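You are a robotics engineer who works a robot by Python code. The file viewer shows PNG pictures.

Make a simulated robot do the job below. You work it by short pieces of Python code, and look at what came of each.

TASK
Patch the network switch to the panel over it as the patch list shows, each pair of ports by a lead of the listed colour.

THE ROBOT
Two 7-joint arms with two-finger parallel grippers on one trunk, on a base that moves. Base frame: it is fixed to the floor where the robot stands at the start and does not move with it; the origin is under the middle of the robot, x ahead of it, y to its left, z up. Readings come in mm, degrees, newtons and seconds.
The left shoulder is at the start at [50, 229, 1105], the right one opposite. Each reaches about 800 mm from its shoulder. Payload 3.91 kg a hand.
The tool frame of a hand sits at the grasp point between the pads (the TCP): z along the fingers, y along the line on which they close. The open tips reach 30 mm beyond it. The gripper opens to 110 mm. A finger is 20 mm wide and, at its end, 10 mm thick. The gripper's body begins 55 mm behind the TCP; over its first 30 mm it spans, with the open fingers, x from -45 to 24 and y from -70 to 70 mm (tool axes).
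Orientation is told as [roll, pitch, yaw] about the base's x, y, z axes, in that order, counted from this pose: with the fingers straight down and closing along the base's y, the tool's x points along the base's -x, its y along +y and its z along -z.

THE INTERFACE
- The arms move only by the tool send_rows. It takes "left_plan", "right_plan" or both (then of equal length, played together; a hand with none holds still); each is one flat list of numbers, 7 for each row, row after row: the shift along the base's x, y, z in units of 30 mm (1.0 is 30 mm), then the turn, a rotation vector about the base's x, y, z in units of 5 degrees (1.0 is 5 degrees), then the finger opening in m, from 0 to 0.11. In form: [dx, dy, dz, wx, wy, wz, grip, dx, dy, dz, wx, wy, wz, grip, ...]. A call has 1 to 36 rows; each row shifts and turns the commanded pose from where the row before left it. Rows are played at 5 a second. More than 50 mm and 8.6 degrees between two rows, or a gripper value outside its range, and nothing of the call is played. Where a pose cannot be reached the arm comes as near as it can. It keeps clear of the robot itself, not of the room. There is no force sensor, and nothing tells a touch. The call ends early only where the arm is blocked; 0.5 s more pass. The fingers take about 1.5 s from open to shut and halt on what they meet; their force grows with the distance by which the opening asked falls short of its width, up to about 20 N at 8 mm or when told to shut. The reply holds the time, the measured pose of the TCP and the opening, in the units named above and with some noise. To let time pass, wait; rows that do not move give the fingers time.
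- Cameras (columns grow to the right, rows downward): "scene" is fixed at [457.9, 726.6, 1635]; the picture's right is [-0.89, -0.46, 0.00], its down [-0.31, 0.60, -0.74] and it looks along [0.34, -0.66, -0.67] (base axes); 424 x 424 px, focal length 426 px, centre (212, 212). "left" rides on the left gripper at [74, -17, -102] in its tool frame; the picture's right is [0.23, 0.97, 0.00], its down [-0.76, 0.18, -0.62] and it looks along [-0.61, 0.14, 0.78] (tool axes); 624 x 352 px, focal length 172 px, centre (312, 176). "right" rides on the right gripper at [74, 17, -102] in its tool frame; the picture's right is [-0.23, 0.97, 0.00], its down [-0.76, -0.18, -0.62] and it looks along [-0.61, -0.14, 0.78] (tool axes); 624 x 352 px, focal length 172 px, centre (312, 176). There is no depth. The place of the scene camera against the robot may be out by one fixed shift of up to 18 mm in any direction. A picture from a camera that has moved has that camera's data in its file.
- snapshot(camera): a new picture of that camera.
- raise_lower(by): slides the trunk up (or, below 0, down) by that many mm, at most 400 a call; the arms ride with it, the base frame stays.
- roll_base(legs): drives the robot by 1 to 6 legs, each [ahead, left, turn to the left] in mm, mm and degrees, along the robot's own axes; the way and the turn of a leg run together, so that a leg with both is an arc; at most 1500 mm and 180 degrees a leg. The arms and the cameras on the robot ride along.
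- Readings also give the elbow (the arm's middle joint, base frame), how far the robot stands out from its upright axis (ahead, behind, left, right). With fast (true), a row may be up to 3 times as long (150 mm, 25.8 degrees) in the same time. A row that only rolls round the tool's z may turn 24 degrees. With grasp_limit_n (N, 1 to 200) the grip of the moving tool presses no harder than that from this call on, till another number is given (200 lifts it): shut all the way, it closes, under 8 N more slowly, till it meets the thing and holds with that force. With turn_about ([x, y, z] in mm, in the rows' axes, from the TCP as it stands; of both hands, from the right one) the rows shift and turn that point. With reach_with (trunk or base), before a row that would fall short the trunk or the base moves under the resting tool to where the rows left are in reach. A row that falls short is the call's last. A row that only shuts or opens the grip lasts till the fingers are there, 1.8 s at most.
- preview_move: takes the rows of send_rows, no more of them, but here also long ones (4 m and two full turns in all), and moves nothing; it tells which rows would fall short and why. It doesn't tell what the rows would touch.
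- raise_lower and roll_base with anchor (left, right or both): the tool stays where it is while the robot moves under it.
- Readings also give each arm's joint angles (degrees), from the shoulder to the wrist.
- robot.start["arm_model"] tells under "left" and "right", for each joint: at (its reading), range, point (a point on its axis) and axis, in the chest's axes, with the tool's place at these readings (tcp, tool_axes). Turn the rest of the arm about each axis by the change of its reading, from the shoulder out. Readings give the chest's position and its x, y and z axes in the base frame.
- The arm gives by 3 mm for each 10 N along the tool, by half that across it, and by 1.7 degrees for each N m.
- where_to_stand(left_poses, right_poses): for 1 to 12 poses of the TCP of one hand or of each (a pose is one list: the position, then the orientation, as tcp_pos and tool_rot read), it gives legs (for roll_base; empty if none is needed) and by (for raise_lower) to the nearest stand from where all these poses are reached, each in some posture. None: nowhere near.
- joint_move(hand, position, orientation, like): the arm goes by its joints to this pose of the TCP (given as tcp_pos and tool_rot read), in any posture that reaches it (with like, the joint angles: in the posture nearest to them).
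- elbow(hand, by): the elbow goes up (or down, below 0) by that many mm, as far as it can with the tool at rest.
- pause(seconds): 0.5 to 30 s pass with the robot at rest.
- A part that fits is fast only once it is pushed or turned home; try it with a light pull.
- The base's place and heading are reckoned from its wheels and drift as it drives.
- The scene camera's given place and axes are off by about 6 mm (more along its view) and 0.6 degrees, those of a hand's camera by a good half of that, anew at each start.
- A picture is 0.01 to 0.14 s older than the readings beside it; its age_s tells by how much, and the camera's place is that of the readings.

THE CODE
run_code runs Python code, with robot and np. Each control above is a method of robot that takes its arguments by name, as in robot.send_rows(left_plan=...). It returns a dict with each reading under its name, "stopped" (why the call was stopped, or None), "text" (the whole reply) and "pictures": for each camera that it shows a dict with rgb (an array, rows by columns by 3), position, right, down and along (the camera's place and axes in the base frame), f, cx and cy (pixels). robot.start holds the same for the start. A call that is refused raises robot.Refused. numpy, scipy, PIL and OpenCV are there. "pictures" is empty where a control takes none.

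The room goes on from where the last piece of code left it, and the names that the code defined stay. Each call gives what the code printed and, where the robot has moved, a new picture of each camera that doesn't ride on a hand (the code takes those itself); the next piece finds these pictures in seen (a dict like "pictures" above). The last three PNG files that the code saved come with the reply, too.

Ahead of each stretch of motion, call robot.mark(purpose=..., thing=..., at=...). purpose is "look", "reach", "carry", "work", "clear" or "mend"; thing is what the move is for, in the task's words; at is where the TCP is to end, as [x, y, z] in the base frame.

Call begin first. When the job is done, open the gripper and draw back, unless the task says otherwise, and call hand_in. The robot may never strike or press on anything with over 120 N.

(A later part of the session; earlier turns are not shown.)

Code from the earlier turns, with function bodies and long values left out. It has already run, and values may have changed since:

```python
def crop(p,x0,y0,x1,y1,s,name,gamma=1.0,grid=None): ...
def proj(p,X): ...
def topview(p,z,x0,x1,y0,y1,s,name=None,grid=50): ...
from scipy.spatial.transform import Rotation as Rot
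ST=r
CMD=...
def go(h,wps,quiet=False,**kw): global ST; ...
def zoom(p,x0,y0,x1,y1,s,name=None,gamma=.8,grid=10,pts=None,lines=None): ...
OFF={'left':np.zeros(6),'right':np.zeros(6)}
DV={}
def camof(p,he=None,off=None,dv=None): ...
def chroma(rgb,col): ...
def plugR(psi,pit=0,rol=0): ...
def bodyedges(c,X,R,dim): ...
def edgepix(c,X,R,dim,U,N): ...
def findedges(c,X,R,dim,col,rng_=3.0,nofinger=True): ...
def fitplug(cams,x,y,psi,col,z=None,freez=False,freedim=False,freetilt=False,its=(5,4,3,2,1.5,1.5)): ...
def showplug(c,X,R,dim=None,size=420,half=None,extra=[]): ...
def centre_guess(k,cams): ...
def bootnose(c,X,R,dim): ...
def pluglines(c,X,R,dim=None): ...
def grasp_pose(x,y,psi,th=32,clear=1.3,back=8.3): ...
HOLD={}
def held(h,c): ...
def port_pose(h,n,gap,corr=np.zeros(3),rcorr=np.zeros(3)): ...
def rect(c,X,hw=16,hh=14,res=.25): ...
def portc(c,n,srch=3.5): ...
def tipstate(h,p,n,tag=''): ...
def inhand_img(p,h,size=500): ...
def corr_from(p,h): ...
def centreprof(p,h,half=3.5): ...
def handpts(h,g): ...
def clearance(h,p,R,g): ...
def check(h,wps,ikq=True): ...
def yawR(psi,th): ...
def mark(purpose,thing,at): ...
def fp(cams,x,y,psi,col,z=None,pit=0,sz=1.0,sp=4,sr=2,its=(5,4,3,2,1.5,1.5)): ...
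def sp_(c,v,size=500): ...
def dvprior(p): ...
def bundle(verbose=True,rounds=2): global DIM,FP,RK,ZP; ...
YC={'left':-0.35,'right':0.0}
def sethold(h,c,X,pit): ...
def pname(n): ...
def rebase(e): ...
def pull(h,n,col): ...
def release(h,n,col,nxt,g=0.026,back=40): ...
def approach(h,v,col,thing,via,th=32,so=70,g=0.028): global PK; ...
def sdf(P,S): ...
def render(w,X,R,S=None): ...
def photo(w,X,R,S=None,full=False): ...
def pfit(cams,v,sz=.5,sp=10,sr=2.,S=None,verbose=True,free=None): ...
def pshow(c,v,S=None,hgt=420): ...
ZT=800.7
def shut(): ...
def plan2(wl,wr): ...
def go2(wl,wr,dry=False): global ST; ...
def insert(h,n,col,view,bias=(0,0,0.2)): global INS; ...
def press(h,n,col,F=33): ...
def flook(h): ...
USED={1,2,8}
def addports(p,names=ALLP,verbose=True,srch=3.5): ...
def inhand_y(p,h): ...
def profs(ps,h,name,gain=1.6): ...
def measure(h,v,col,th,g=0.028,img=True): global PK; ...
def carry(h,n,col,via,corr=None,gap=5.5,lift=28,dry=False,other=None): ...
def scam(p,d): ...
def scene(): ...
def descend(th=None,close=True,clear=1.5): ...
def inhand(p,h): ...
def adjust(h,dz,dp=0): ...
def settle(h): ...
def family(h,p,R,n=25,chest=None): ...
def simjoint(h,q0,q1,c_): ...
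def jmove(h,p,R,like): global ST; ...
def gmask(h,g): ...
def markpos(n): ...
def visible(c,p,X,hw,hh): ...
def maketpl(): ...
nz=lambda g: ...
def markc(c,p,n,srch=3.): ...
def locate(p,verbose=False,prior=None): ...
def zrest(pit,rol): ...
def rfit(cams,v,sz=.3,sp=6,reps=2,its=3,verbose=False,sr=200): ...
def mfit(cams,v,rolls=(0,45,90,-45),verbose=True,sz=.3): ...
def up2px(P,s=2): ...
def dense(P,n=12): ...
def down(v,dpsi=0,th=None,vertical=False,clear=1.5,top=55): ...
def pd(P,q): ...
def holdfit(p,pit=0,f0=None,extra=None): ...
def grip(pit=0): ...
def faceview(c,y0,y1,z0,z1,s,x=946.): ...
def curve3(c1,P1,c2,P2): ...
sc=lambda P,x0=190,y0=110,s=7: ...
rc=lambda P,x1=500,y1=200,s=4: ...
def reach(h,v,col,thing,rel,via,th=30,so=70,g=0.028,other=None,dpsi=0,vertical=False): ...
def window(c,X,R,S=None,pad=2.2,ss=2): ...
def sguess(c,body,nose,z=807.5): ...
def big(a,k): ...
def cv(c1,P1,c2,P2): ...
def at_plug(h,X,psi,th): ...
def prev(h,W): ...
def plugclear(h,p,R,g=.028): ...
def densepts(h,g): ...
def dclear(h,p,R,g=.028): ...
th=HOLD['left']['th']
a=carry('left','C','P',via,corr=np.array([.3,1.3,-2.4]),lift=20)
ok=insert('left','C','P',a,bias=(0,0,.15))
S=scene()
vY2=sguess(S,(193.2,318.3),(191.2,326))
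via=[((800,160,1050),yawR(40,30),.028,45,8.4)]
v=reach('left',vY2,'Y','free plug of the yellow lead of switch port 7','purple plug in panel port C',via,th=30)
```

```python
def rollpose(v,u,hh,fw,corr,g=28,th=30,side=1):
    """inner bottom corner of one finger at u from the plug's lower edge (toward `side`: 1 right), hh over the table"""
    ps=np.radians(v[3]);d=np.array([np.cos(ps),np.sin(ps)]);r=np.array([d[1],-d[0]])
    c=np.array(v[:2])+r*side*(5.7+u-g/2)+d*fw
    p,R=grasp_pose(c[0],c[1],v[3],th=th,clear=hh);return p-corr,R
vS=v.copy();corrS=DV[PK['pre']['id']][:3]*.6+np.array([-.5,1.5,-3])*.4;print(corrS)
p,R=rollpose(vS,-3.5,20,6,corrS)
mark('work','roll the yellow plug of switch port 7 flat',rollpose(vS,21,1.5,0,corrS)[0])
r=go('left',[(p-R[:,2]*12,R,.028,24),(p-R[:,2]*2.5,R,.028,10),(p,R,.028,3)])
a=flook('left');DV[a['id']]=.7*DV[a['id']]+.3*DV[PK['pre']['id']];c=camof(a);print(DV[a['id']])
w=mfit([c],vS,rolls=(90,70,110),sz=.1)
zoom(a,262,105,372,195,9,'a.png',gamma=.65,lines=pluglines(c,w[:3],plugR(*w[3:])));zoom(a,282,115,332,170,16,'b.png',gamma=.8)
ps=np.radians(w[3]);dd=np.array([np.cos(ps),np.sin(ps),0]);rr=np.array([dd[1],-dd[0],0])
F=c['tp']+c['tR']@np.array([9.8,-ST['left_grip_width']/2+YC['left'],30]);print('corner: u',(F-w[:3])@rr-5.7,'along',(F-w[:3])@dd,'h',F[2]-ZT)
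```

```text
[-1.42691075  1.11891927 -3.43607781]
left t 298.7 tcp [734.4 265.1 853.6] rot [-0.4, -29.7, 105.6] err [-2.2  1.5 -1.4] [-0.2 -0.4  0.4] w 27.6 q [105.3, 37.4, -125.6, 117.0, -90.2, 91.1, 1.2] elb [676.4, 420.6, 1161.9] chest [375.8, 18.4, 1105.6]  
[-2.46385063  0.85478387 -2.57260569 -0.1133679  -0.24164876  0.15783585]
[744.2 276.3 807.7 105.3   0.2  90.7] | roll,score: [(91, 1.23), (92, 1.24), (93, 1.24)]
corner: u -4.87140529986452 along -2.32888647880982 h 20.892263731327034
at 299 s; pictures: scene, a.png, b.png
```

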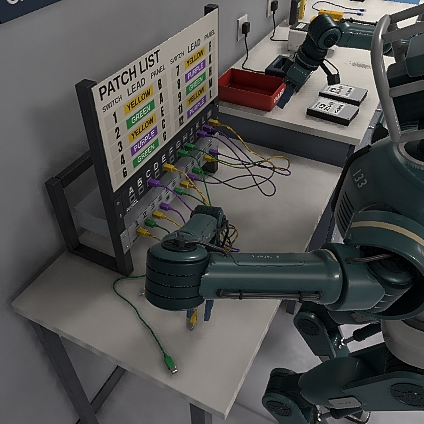

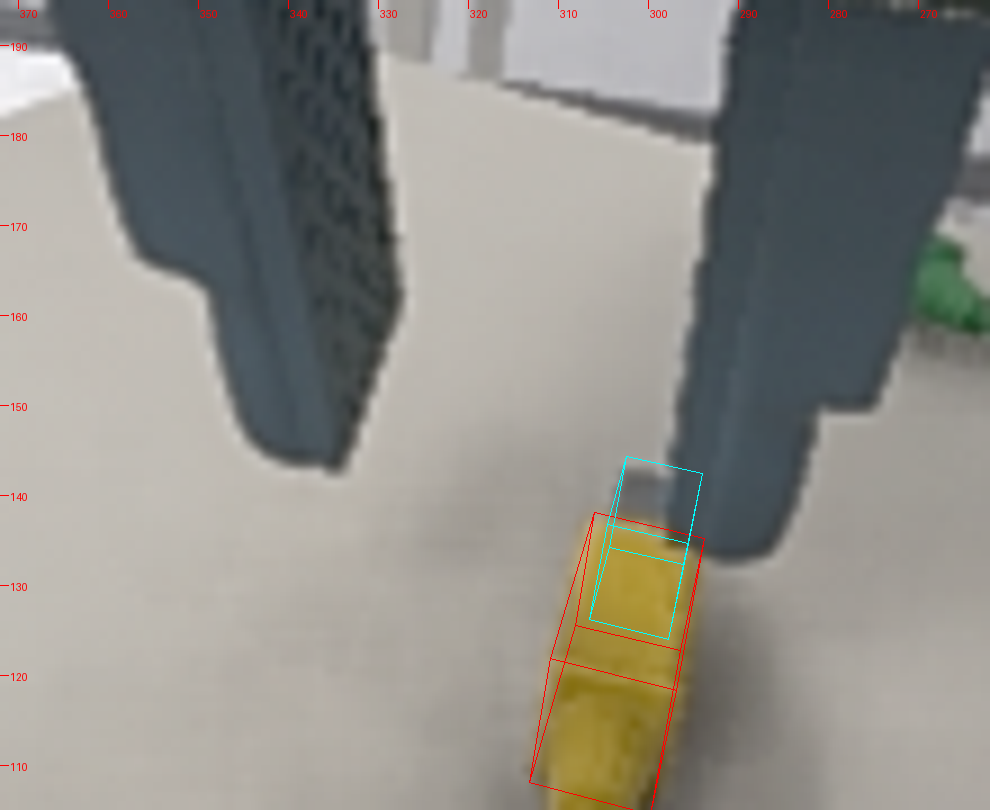

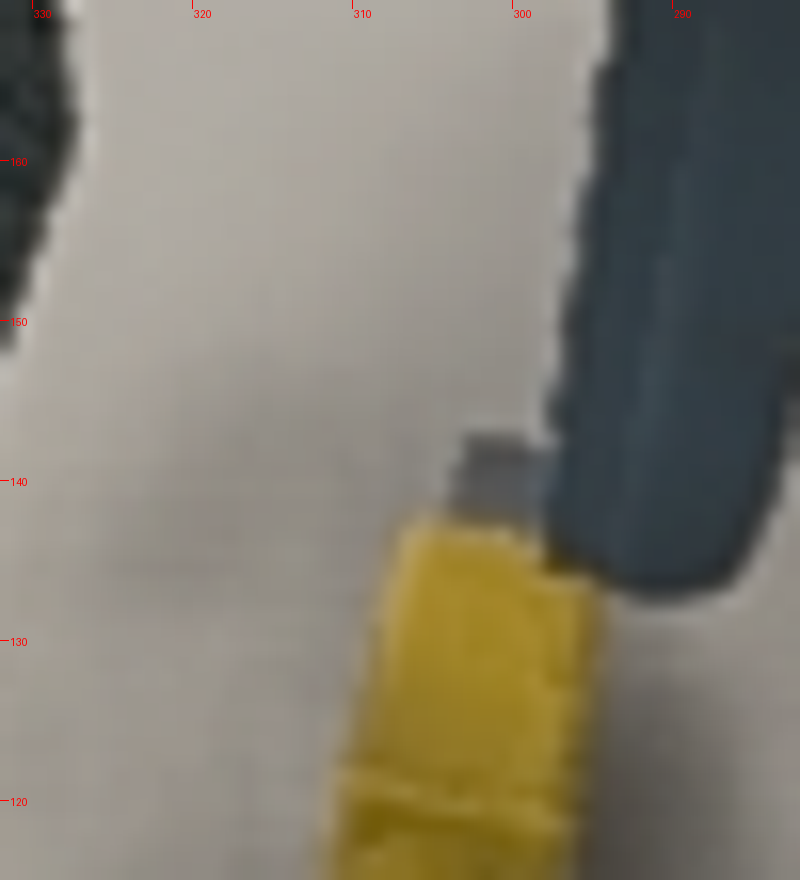

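```python
corr2=corrS+rr*(-4.9+3.5)+np.array([0,0,1.4])
path=[(-4,15),(-4,12.8),(-1,13.0),(3,12.6),(7,11.2),(11,8.5),(14,5.8),(15.5,4)]
W=[(*rollpose(w,u,hh,6,corr2),.028,4) for u,hh in path]
r=go('left',W)
a=flook('left');DV[a['id']]=.7*DV[a['id']]+.3*DV[PK['pre']['id']];c=camof(a);print(DV[a['id']])
w0=w.copy();w0[:3]+=rr*12.7;w0[2]=806.4
w2=mfit([c],w0,rolls=(0,45,90,-45),sz=.1)
zoom(a,262,105,372,195,9,'a.png',gamma=.65,lines=pluglines(c,w2[:3],plugR(*w2[3:])));zoom(a,275,115,335,175,14,'b.png',gamma=.8)
```

```text
left t 301.7 tcp [755.  269.1 836.6] rot [-0.4, -29.7, 105.6] err [-1.4  0.8 -1. ] [-0.2 -0.4  0.1] w 27.6 q [103.7, 35.9, -127.2, 111.6, -91.4, 88.7, -2.2] elb [682.0, 415.9, 1154.8] chest [375.1, 19.2, 1104.2]  
[-1.12702381  1.1711519  -2.24877996 -0.13167879 -0.23895256  0.01075123]
[756.6 278.2 808.5 107.1  -1.5 101.1] | roll,score: [(101, 1.22), (-72, 1.25), (40, 1.28), (18, 1.3)]
at 302 s; pictures: scene, a.png, b.png
```

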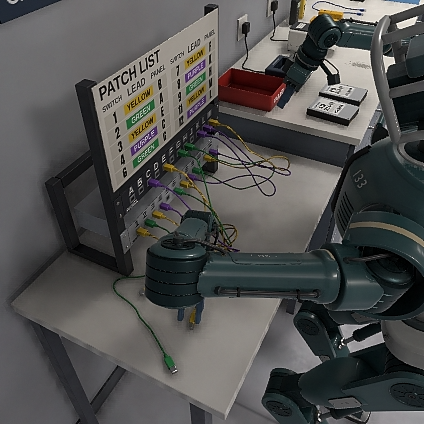

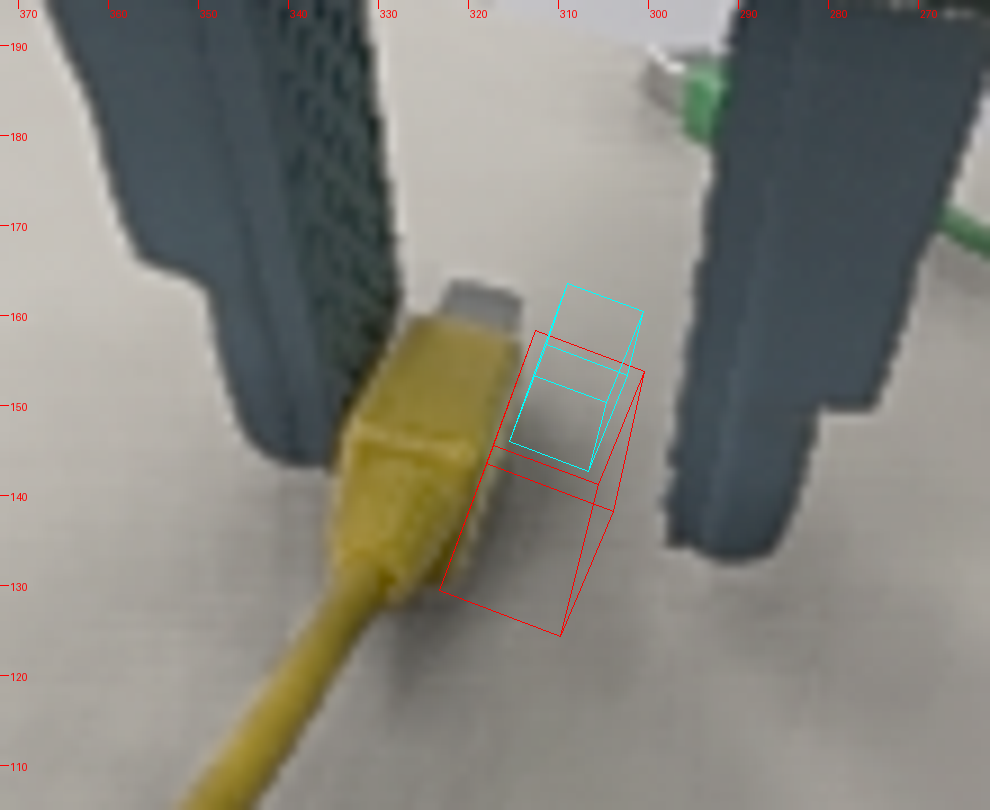

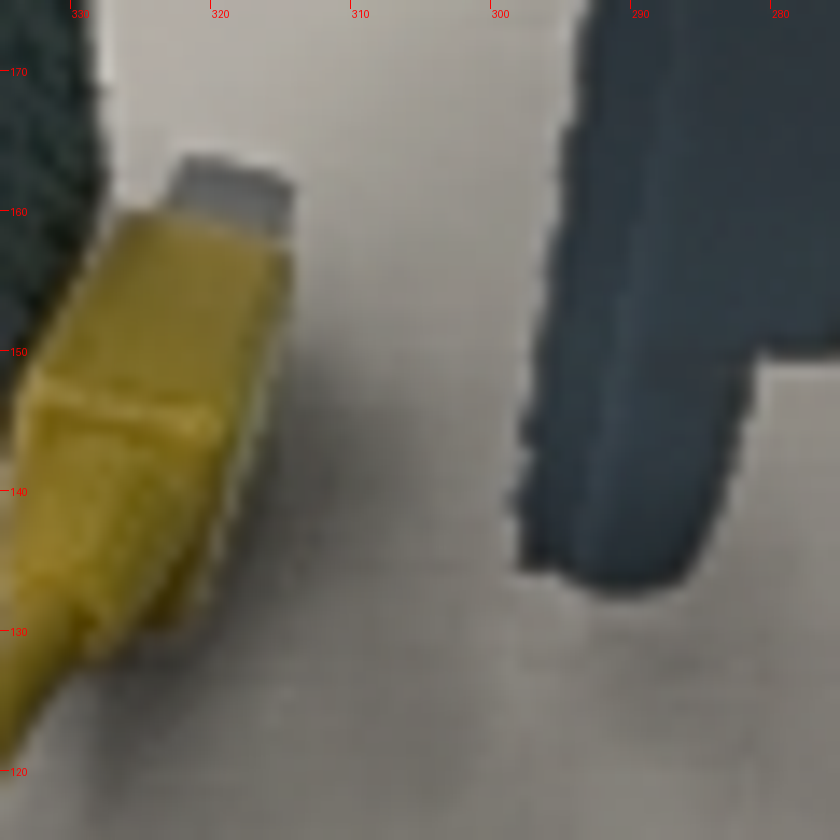

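```python
w3=mfit([c],w,rolls=(90,70,110),sz=.1);print(w.round(1),'shift right',(w3[:3]-w[:3])@rr,'along',(w3[:3]-w[:3])@dd)
F=c['tp']+c['tR']@np.array([9.8,-ST['left_grip_width']/2+YC['left'],30]);print('corner: u',(F-w[:3])@rr-5.7,'along',(F-w[:3])@dd,'h',F[2]-ZT)
g=ST['left_grip_width']
def fl(sg):
    P=[c['tp']+c['tR']@np.array([x,sg*(g/2+t)+YC['left'],z]) for x,t,z in [(10,0,0),(10,0,30),(10,10,30),(10,10,0)]]
    P2=[c['tp']+c['tR']@np.array([x,sg*(g/2+t)+YC['left'],z]) for x,t,z in [(10,0,30),(-10,0,30),(-10,0,0)]]
    return P,P2
L=pluglines(c,w3[:3],plugR(*w3[3:]))
for sg in(1,-1):
    for P in fl(sg): L.append(([tuple(proj(c,x)) for x in P],(255,255,0)))
zoom(a,262,105,372,195,9,'a.png',gamma=.65,lines=L)
S=scene();crop(S,160,285,220,345,14,'b.png',gamma=.7,grid=10)
```

```text
[744.8 276.8 808.1 106.8   0.6  96.4] | roll,score: [(96, 1.38), (98, 1.4), (83, 1.6)]
[744.2 276.3 807.7 105.3   0.2  90.7] shift right 0.7672307801387636 along 0.3579598091195737
corner: u 16.807290730594406 along -3.1026783689751576 h 3.812160090027305
at 302 s; pictures: a.png, b.png
```

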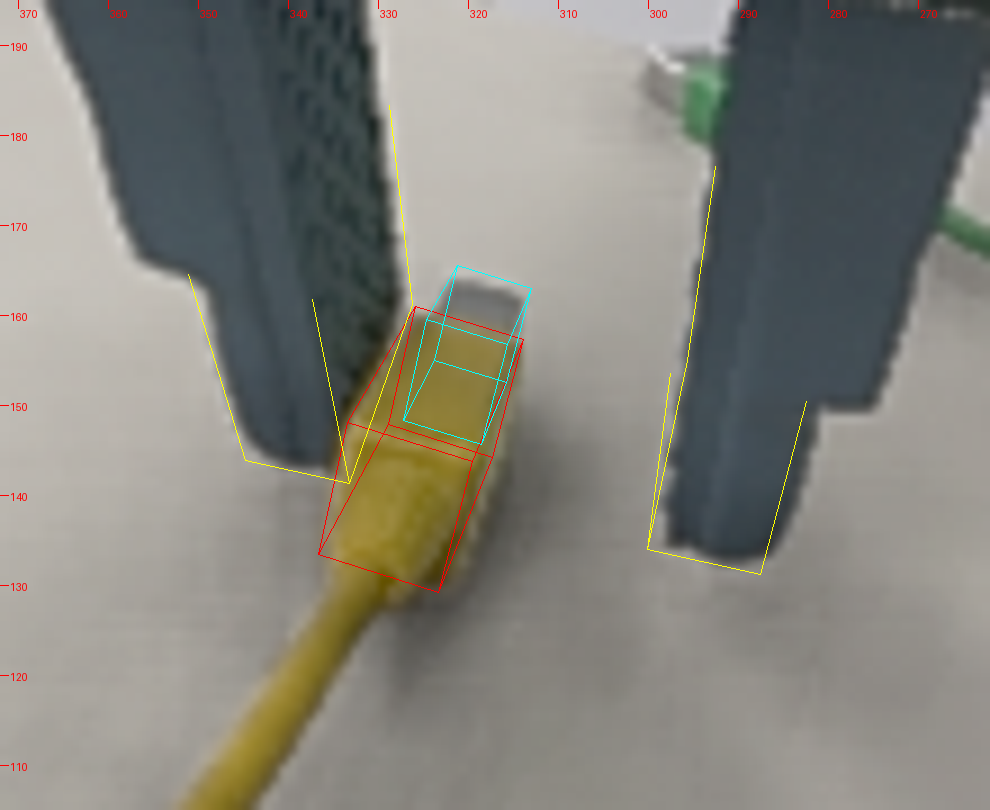

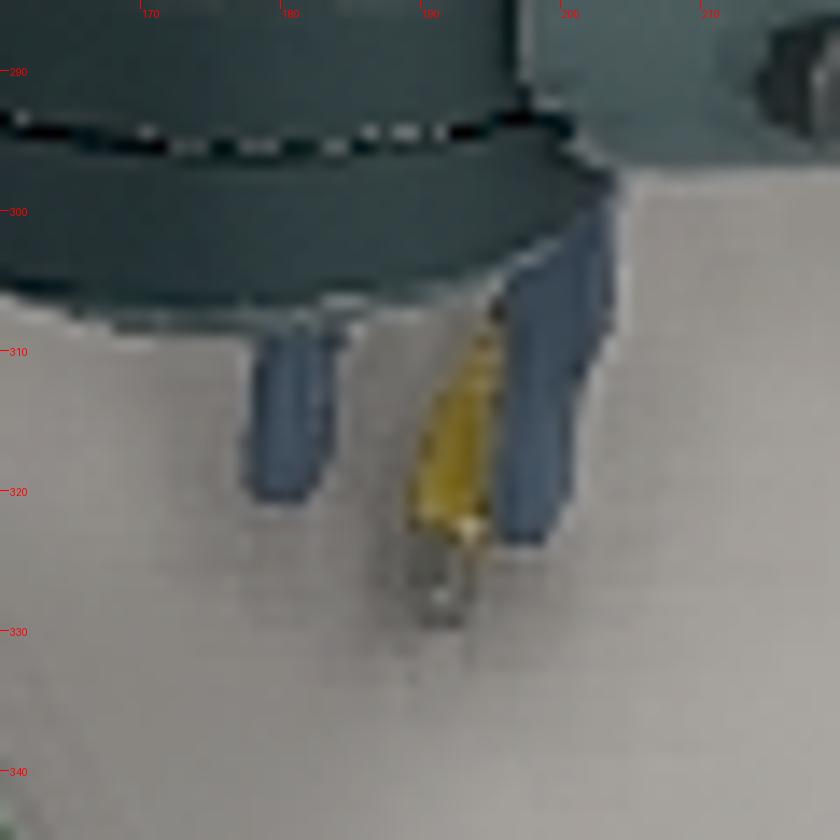

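```python
corr3=corr2+rr*1.8+np.array([0,0,1.6]);wq=w.copy();wq[:2]=(w[:2]+w3[:2])/2
path=[(13,10,7),(7,17,10),(-4.5,17,12),(-4.5,12.6,2.5),(-1,12.8,4),(3,12.4,4)]
W=[(*rollpose(wq,u,hh,6,corr3),.028,s) for u,hh,s in path]
mark('mend','roll the yellow plug of switch port 7 flat',rollpose(wq,21,1.5,0,corr3)[0])
r=go('left',W)
a=flook('left');c=camof(a);print(DV[a['id']])
zoom(a,262,105,372,195,9,'a.png',gamma=.65)
```

```text
left t 303.7 tcp [743.6 265.  845.1] rot [-0.5, -29.9, 105.7] err [0.7 0.2 0.7] [ 0.  -0.4  0.2] w 28.4 q [104.9, 36.5, -126.5, 114.8, -90.6, 90.2, 0.2] elb [678.3, 418.3, 1158.4] chest [374.9, 19.1, 1104.1]  
[ 0.13153838  0.30832654  1.06442025  0.02494737 -0.27799687  0.0824393 ]
at 304 s; pictures: scene, a.png
```

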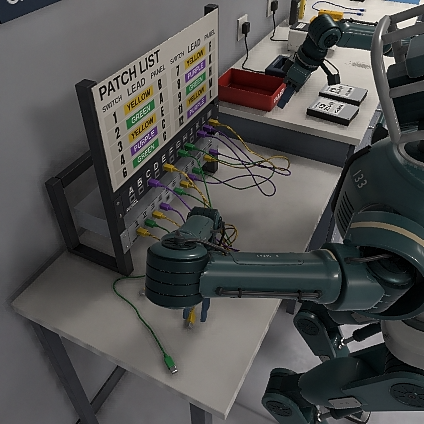

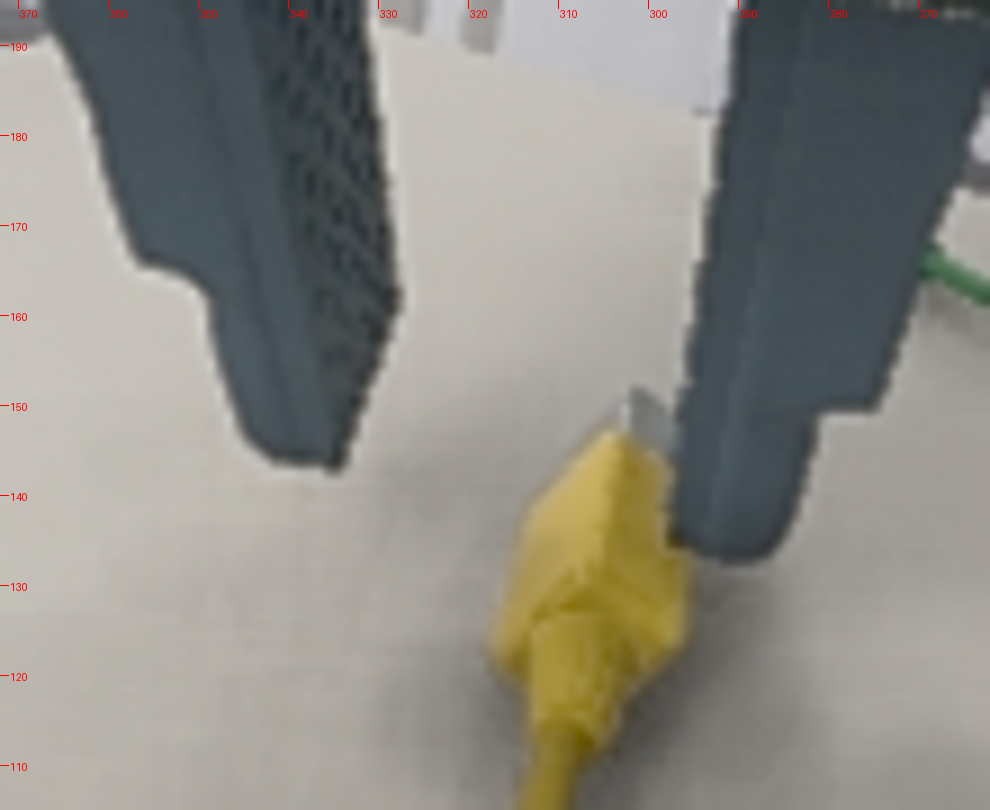

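```python
path=[(6.5,11.3,4),(9.5,9.3,4),(12,6.6,4),(14,3,4.2)]
W=[(*rollpose(wq,u,hh,6,corr3),.028,s) for u,hh,s in path]
r=go('left',W)
a=flook('left');DV[a['id']]=.7*DV[a['id']]+.3*DV[PK['pre']['id']];c=camof(a);print(DV[a['id']])
w0=wq.copy();w0[:3]+=rr*11;w0[2]=806.4
w2=mfit([c],w0,rolls=(0,45,90,-25),sz=.1)
zoom(a,262,105,372,195,9,'a.png',gamma=.65,lines=pluglines(c,w2[:3],plugR(*w2[3:])))
```

```text
left t 305.0 tcp [752.4 268.7 832.3] rot [0.0, -29.8, 105.4] err [-1.1  1.  -2.7] [-0.2 -0.1  0.1] w 27.9 q [103.1, 36.0, -127.0, 112.0, -91.6, 88.9, -1.7] elb [680.2, 416.1, 1150.3] chest [375.0, 19.2, 1104.2]  
[-1.51886789  1.25013108 -3.11148593 -0.1496309  -0.07705941  0.01840129]
[756.3 277.  808.6 107.9  -2.3  99.1] | roll,score: [(99, 1.17), (34, 1.21), (17, 1.25), (-17, 1.28)]
at 305 s; pictures: scene, a.png
```

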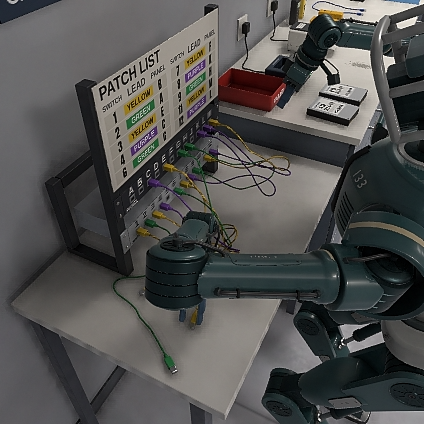

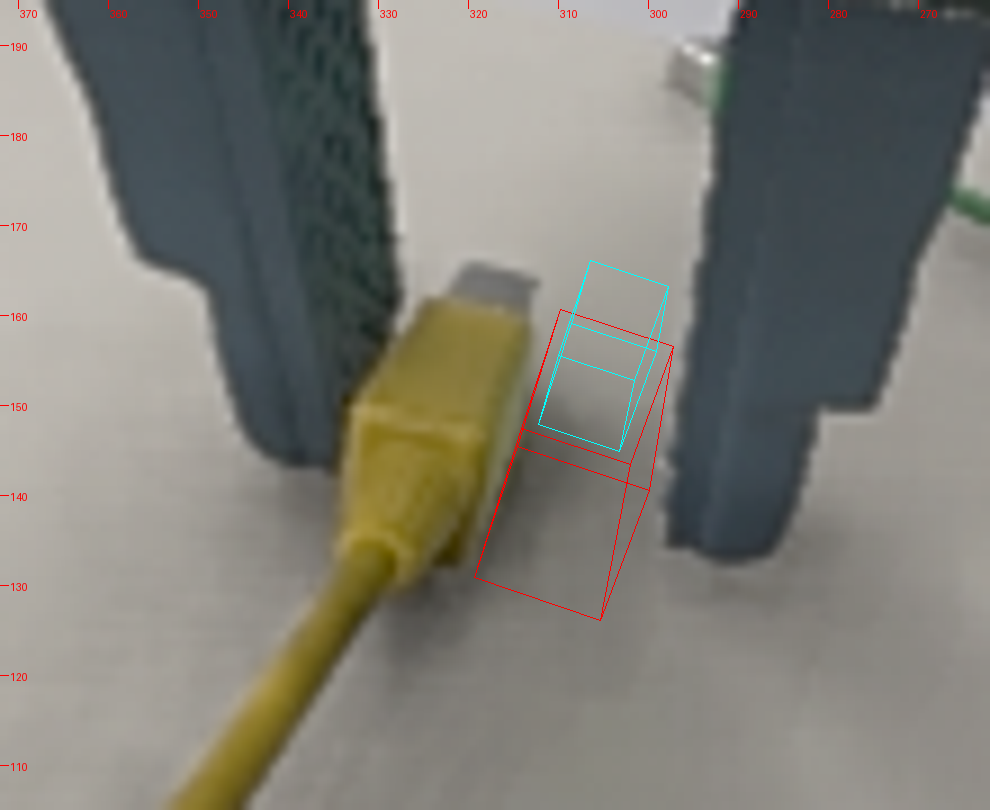

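```python
w3=mfit([c],wq,rolls=(90,70,110),sz=.1);print('shift right',(w3[:3]-w[:3])@rr,'along',(w3[:3]-w[:3])@dd)
wl=w3.copy();wl[3]=(w3[3]+w[3])/2
g_=ST['left_grip_width']
F=c['tp']+c['tR']@np.array([9.8,g_/2+YC['left']+.5,30]);u_now=-(F-wl[:3])@rr-5.7;h_now=F[2]-ZT+1.3;print('left corner u',u_now,'h',h_now,'along',(F-wl[:3])@dd)
corrL=rollpose(wl,u_now,h_now,6,np.zeros(3),side=-1)[0]-CMD['left'][0];corrL-=dd*(corrL@dd-corr3@dd);print(corrL,corr3)
path=[(u_now+2.5,9,7),(u_now+2,17,9),(-4.5,17,8),(-4.5,12.8,2.5),(-1,12.9,4),(3,12.5,4.1),(6.5,11.3,4),(9.5,9.2,4),(11.8,6.4,4),(13.5,3,4.2)]
W=[(*rollpose(wl,u,hh,6,corrL,side=-1),.028,s) for u,hh,s in path]
mark('mend','roll the yellow plug of switch port 7 flat',W[-1][0])
r=go('left',W)
a=flook('left');DV[a['id']]=.7*DV[a['id']]+.3*DV[PK['pre']['id']];c=camof(a);print(DV[a['id']])
w0=wl.copy();w0[:3]-=rr*11;w0[2]=806.4
w2=mfit([c],w0,rolls=(0,45,90,-25),sz=.1)
zoom(a,262,105,372,195,9,'a.png',gamma=.65,lines=pluglines(c,w2[:3],plugR(*w2[3:])))
```

```text
[743.5 275.3 807.8 105.6   0.8  92.5] | roll,score: [(93, 1.44), (90, 1.46), (98, 1.56)]
shift right -0.9093176349515214 along -0.8180477238551881
left corner u 2.494433607911822 h 1.5970411605849677 along -1.9197680635860337
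[-2.15867897  0.91877959 -1.83903665] [-1.04108115  1.22444423 -0.43607781]
left t 308.2 tcp [741.1 264.1 832.6] rot [0.0, -29.8, 105.4] err [-2.1  0.3 -3.8] [-0.2 -0.1 -0.1] w 27.9 q [102.8, 36.1, -126.5, 114.2, -91.7, 89.4, 0.5] elb [680.0, 417.5, 1150.5] chest [375.1, 19.2, 1104.2]  
[-2.04551022  0.8370607  -3.63418986 -0.11624859 -0.10292177 -0.10067369]
[733.4 271.8 809.  103.3  -7.3 -17.3] | roll,score: [(-17, 1.37), (-22, 1.39), (89, 1.43), (89, 1.44)]
at 308 s; pictures: scene, a.png
```

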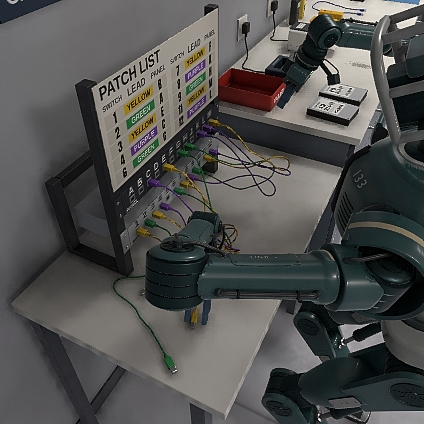

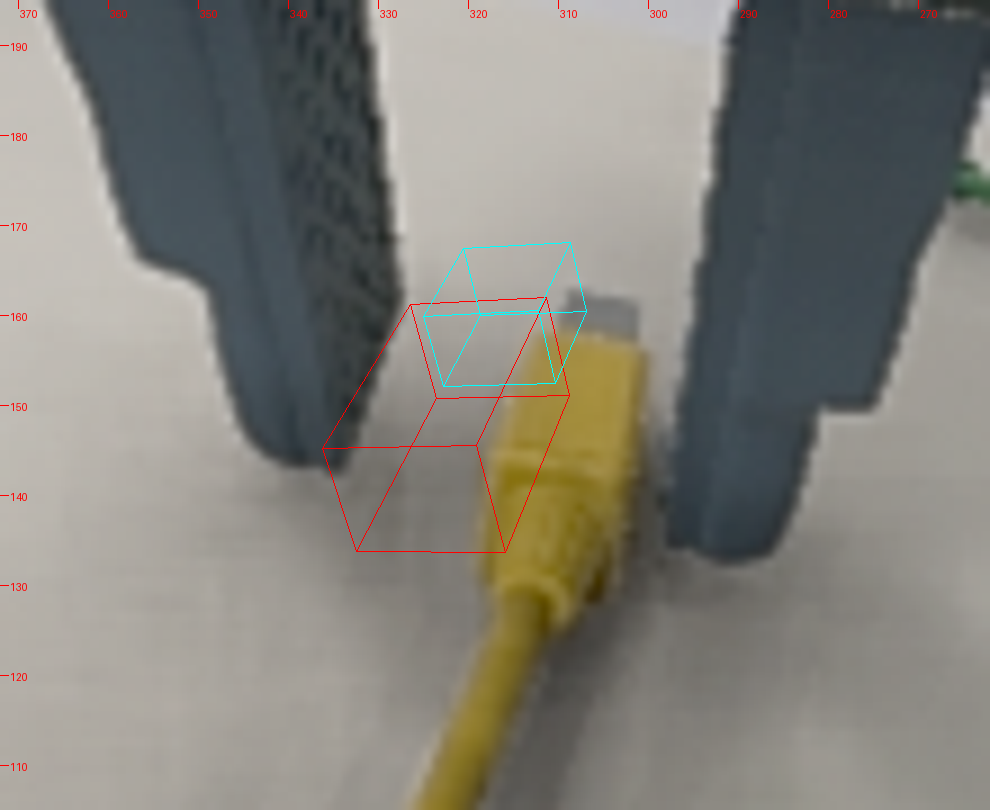

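```python
w4=mfit([c],wl,rolls=(90,70,110),sz=.1);print('shift right',(w4[:3]-w[:3])@rr,'along',(w4[:3]-w[:3])@dd)
w4[3]=(w4[3]+105.3)/2
corr4=np.array([-1.6,1.0,-3.0])+OFF['left'][:3]-rr*YC['left'];print(OFF['left'])
def corner(c,wv,g_):
    F=c['tp']+c['tR']@np.array([9.8,-g_/2+YC['left'],30]);print('corner: u',round((F-wv[:3])@rr-5.7,1),'along',round((F-wv[:3])@dd,1),'h',round(F[2]-ZT,1))
corner(c,w4,ST['left_grip_width'])
G_=16.5
W=[(*rollpose(w4,5,18,3,corr4),.028,9),(*rollpose(w4,-5,18,2,corr4,g=G_),G_/1000,3),(*rollpose(w4,-5,17,2,corr4,g=G_),G_/1000,3)]
r=go('left',W)
a=flook('left');DV[a['id']]=.7*DV[a['id']]+.3*np.array([-1.6,1,-3,-.12,-.1,0]);c=camof(a);print(DV[a['id']])
w5=mfit([c],w4,rolls=(90,80,100),sz=.1);corner(c,w5,ST['left_grip_width'])
zoom(a,262,105,372,195,9,'a.png',gamma=.65,lines=pluglines(c,w5[:3],plugR(*w5[3:])))
```

```text
[743.7 274.3 807.8 107.5   0.9  90.5] | roll,score: [(90, 1.26), (90, 1.26), (92, 1.27)]
shift right -0.9612277244696567 along -1.7502794067165797
[0. 0. 0. 0. 0. 0.]
corner: u 2.9 along -2.2 h 1.2
left t 309.7 tcp [741.1 260.8 847.7] rot [0.0, -29.7, 106.4] err [-1.   2.5 -3.9] [-0.3 -0.1 -0. ] w 16.9 q [105.5, 35.8, -126.1, 114.9, -88.7, 90.4, 1.0] elb [677.8, 418.0, 1162.5] chest [374.2, 19.1, 1103.4]  
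[-1.69668628  1.74606239 -2.95060233 -0.13784059 -0.06141006 -0.01840203]
[744.  273.9 807.7 106.9  -0.   90.7] | roll,score: [(91, 1.23), (91, 1.23), (91, 1.24)]
corner: u -4.8 along -5.7 h 17.0
at 310 s; pictures: scene, a.png
```

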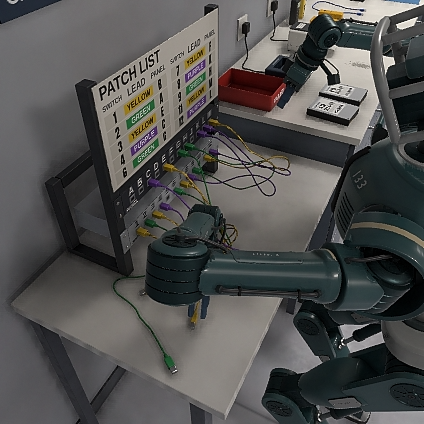

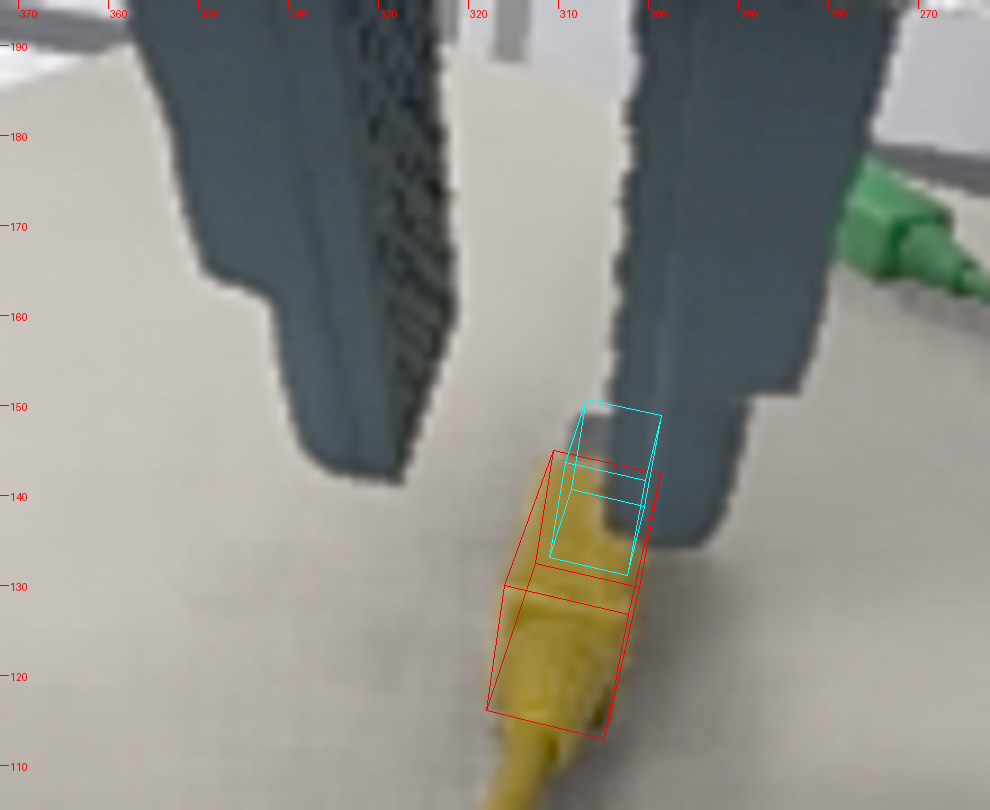

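```python
path=[(-5,12.2,2.5),(-1,12.4,4.1),(3,12.1,4.1),(6.3,10.8,4),(8.6,9,4)]
W=[(*rollpose(w4,u,hh,.8,corr4,g=G_),G_/1000,s) for u,hh,s in path]
r=go('left',W)
a=flook('left');c=camof(a);print(DV[a['id']]);corner(c,w5,ST['left_grip_width'])
zoom(a,262,105,372,195,9,'a.png',gamma=.65)
```

```text
left t 311.7 tcp [753.6 262.  841.2] rot [0.1, -29.9, 106.4] err [-1.9  1.  -2.4] [-0.1  0.1  0. ] w 16.6 q [104.1, 35.0, -126.2, 111.4, -89.3, 89.8, -1.1] elb [685.7, 413.2, 1156.7] chest [374.1, 19.0, 1103.4]  
[-1.54010472  0.65460113 -2.51909598 -0.0378503   0.00696281 -0.00697817]
corner: u 8.6 along -7.7 h 9.5
at 312 s; pictures: scene, a.png
```

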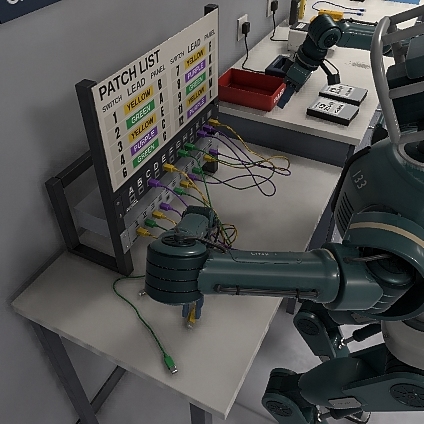

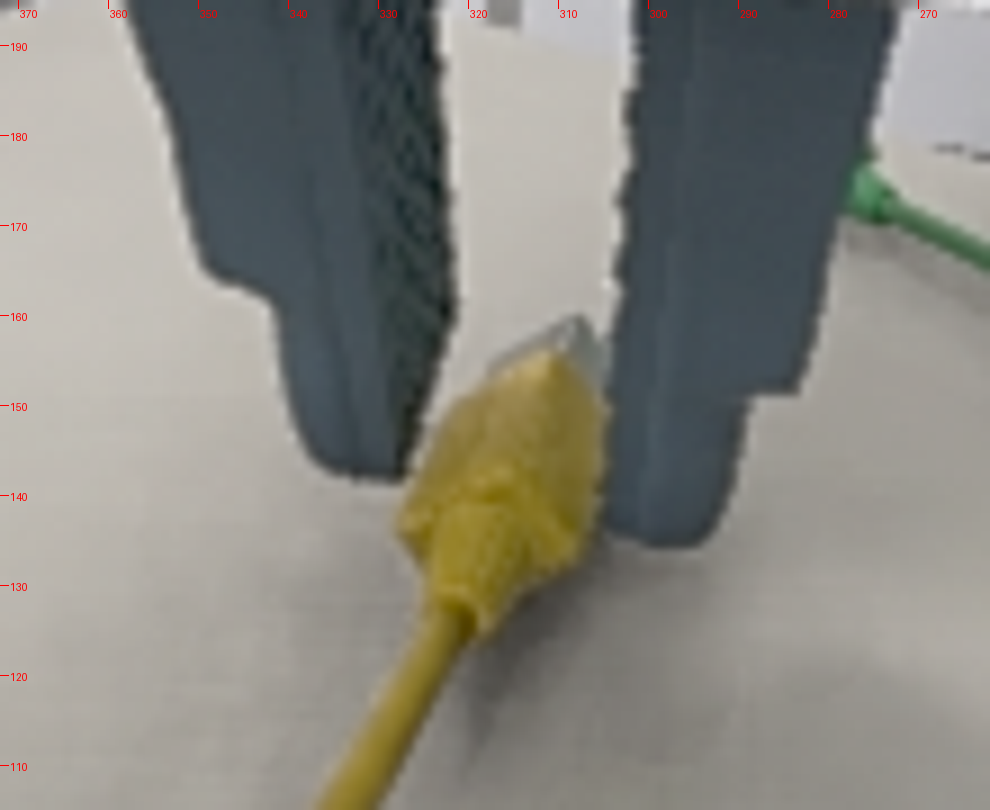

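```python
w6=mfit([c],np.r_[w5[:5],0]+np.r_[rr*3,0,0,0],rolls=(135,125,145),sz=.2);print('shift',(w6[:3]-w5[:3])@rr)
def leanpose(v,u,hh,along,phi,corr,g=16.7,th=30):
    ps=np.radians(v[3]);d=np.array([np.cos(ps),np.sin(ps),0]);r_=np.array([d[1],-d[0],0])
    R=Rot.from_rotvec(-d*np.radians(phi)).as_matrix()@yawR(v[3],th)
    F=np.array([v[0],v[1],ZT+hh])+r_*(5.7+u)+d*along
    return F-R@np.array([9.8,-g/2+YC['left'],30])-corr,R
corr5=np.array([-1.65,1.2,-2.9])
W=[(*leanpose(w4,5,19,-7,4,corr5),G_/1000,6),(*leanpose(w4,-6,19.5,-7,28,corr5),G_/1000,6,7),(*leanpose(w4,-6,19,-7,28,corr5),G_/1000,6)]
prev('left',W+[(*leanpose(w4,7,11,-7,28,corr5),G_/1000,6)])
r=go('left',W)
a=flook('left');c=camof(a);print(DV[a['id']])
w7=mfit([c],w5-np.r_[rr*2,0,0,0],rolls=(90,80,100),sz=.1);corner(c,w7,ST['left_grip_width'])
zoom(a,262,105,372,195,9,'a.png',gamma=.65,lines=pluglines(c,w7[:3],plugR(*w7[3:])))
```

```text
[749.3 273.9 809.2 106.6   2.  137.1] | roll,score: [(137, 1.37), (135, 1.4), (127, 1.5)]
shift 5.117084756912922
10 every row is in reach [110. 110.   2.  37. 530.]
left t 313.6 tcp [728.5 254.7 843.4] rot [-31.8, -26.1, 121.5] err [ 0.4  0.7 -2.7] [ 0.  -0.2 -0.2] w 16.2 q [105.3, 29.0, -132.0, 129.1, -111.1, 94.4, 35.4] elb [697.1, 385.4, 1163.8] chest [374.1, 19.1, 1103.9]  
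[-0.29015303  1.41143056 -2.88919549 -0.02553543 -0.16634247 -0.12942928]
[743.2 274.5 808.2 103.7   2.1  92.5] | roll,score: [(93, 1.6), (87, 1.63), (78, 1.64)]
corner: u -4.2 along -7.5 h 18.9
at 314 s; pictures: scene, a.png
```

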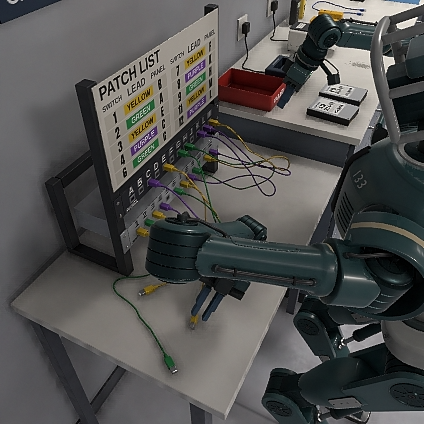

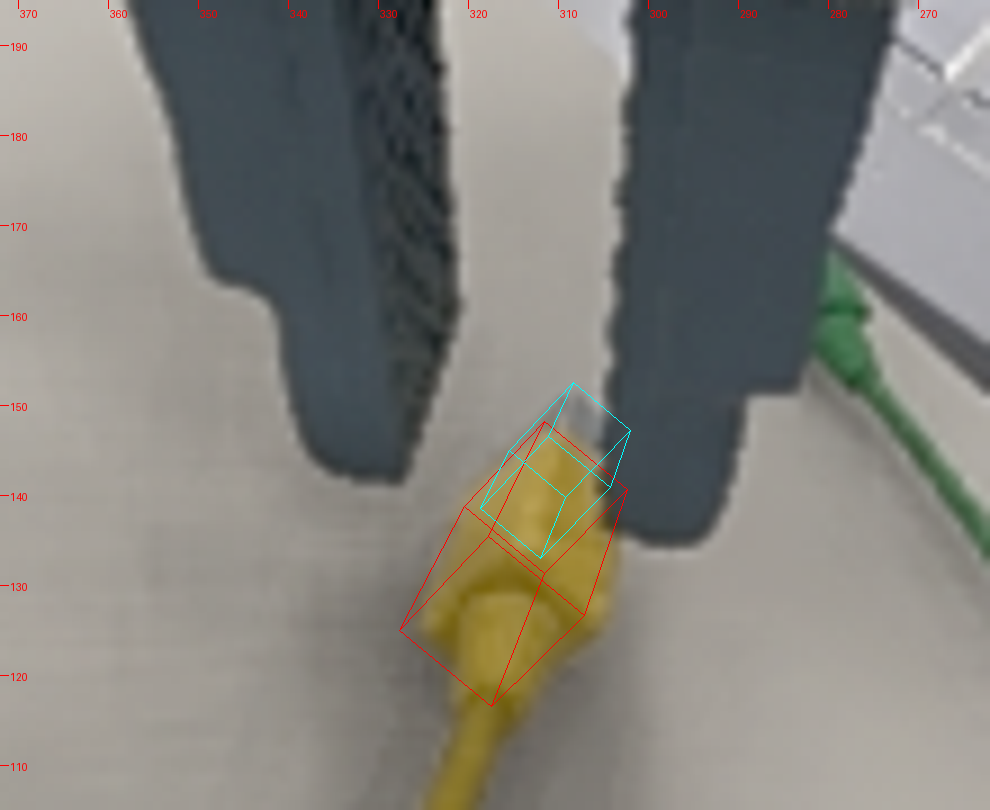

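```python
w8=w7.copy();w8[:3]+=rr*.7;w8[3]=w4[3];corr6=np.array([-.6,1.3,-2.9])
path=[(-4.3,15.5),(-4.3,12.3),(-.6,12.9),(2.9,12.6),(6.0,11.6)]
r=go('left',[(*leanpose(w8,u,hh,-7,28,corr6),G_/1000,4) for u,hh in path])
a=flook('left');c=camof(a);print(DV[a['id']]);corner(c,w8,ST['left_grip_width'])
w9=mfit([c],w8+np.r_[rr*6,0,0,0],rolls=(135,125,145),sz=.2)
zoom(a,262,105,372,195,9,'a.png',gamma=.65);zoom(a,262,105,372,195,9,'b.png',gamma=.65,lines=pluglines(c,w9[:3],plugR(*w9[3:])))
```

```text
left t 314.8 tcp [735.7 258.  836.4] rot [-31.8, -26.2, 121.6] err [-3.1  0.4 -2.3] [ 0.1 -0.2 -0.1] w 17.6 q [104.5, 29.2, -132.7, 126.9, -112.2, 93.4, 33.8] elb [698.1, 386.4, 1159.2] chest [373.7, 18.9, 1103.9]  
[-2.75744916  0.55152751 -2.51236553  0.10805963 -0.14098378 -0.10327993]
corner: u 4.3 along -6.9 h 12.3
[748.7 274.2 808.8 108.8   2.9 148.4] | roll,score: [(148, 1.71), (144, 1.72), (145, 1.72)]
at 315 s; pictures: scene, a.png, b.png
```

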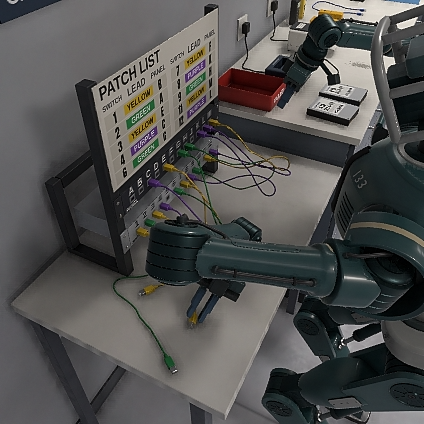

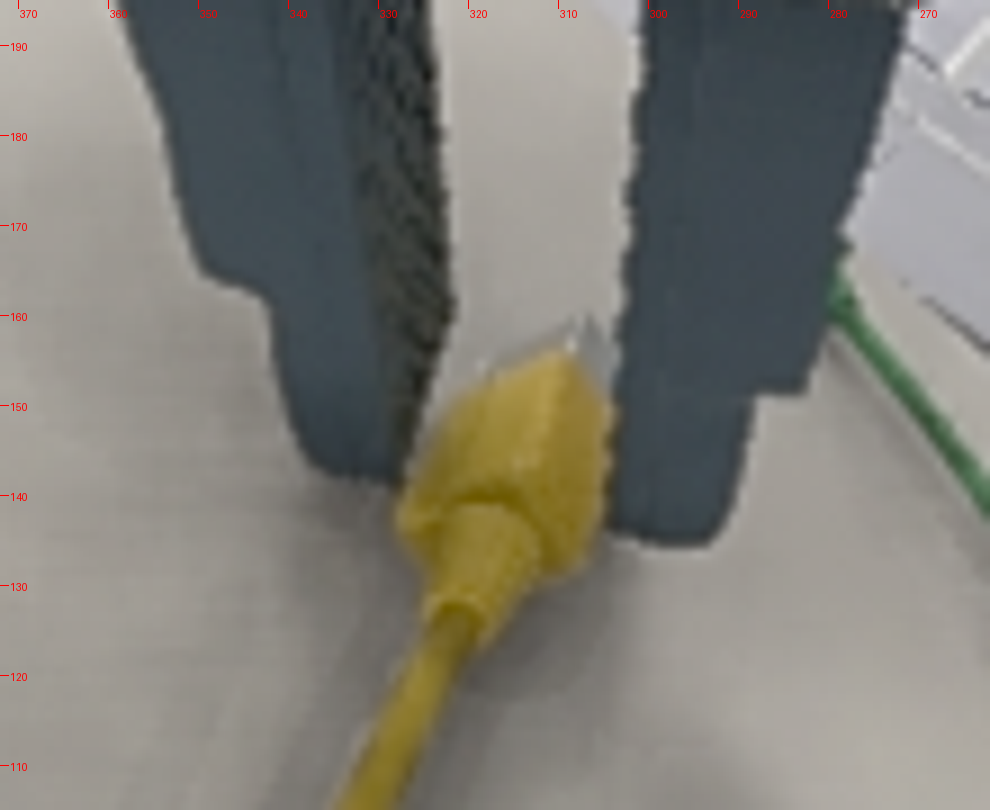

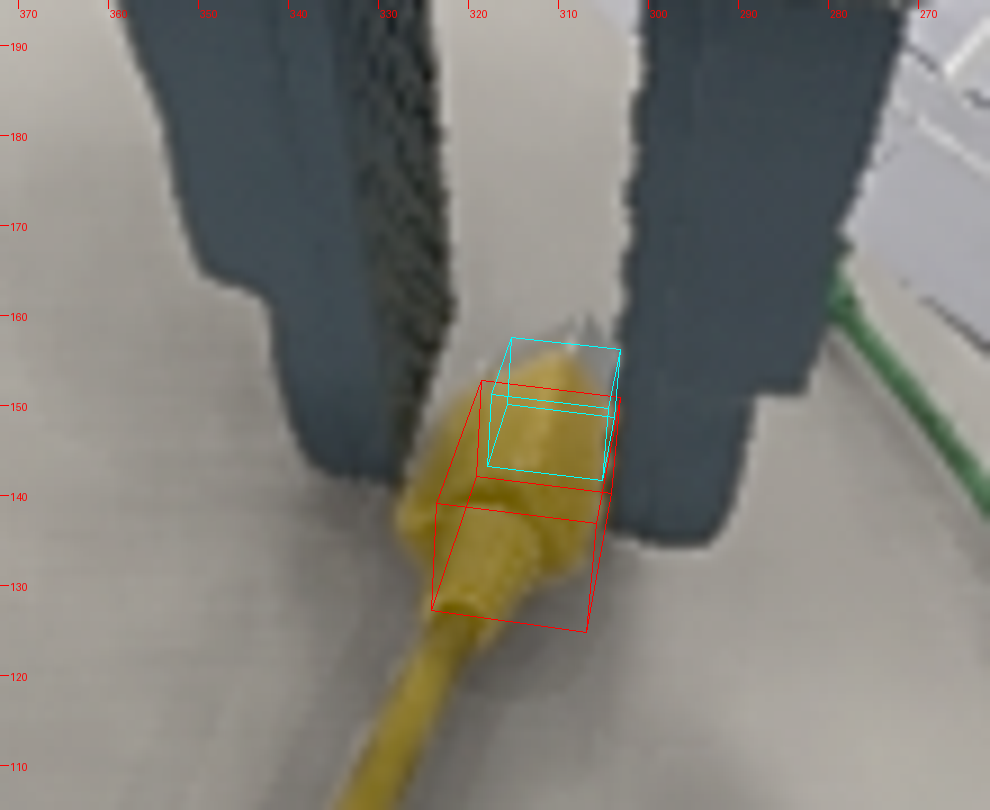

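```python
best=[]
for rl in (105,112,120):
    w0=w8+np.r_[rr*2.5,0,0,0];w0[5]=rl;w0[2]=zrest(0,rl);w9=rfit([c],w0,sz=.4);print(w9.round(1),(w9[:3]-w8[:3])@rr,zrest(w9[4],w9[5]))
Rp=plugR(*w9[3:])
for nm,q in dict(a=(1,1),b=(1,-1),c=(-1,1),d=(-1,-1)).items():
    X=w9[:3]+Rp@np.array([-7,q[0]*7,q[1]*5.7]);print(nm,'tool',(c['tR'].T@(X-c['tp'])).round(1),'world u,h',round((X-w8[:3])@rr-5.7,1),round(X[2]-ZT,1))
L=pluglines(c,w9[:3],Rp);g=ST['left_grip_width']
for sg in(1,-1):
    for P in fl(sg): L.append(([tuple(proj(c,x)) for x in P],(255,255,0)))
zoom(a,285,115,345,170,16,'b.png',gamma=.65,lines=L);zoom(a,285,115,345,170,16,'a.png',gamma=.65)
S=scene();crop(S,175,295,215,335,20,'c.png',gamma=.6,grid=10)
```

```text
[746.3 274.8 808.6 106.3  -0.6 110.9] 2.4118020829007207 808.7638655495845
[746.2 275.2 808.5 106.5  -0.8 111.2] 2.4197630082354276 808.8306172709599
[746.2 274.9 808.7 106.5  -0.8 111.7] 2.3601877931816952 808.840615915873
a tool [10.2 -8.8 29.9] world u,h 4.7 12.3
b tool [ 5.9 -1.5 22.3] world u,h -5.9 16.5
c tool [14.6  1.9 37.8] world u,h -0.5 -0.7
d tool [10.3  9.2 30.2] world u,h -11.1 3.5
at 315 s; pictures: b.png, a.png, c.png
```

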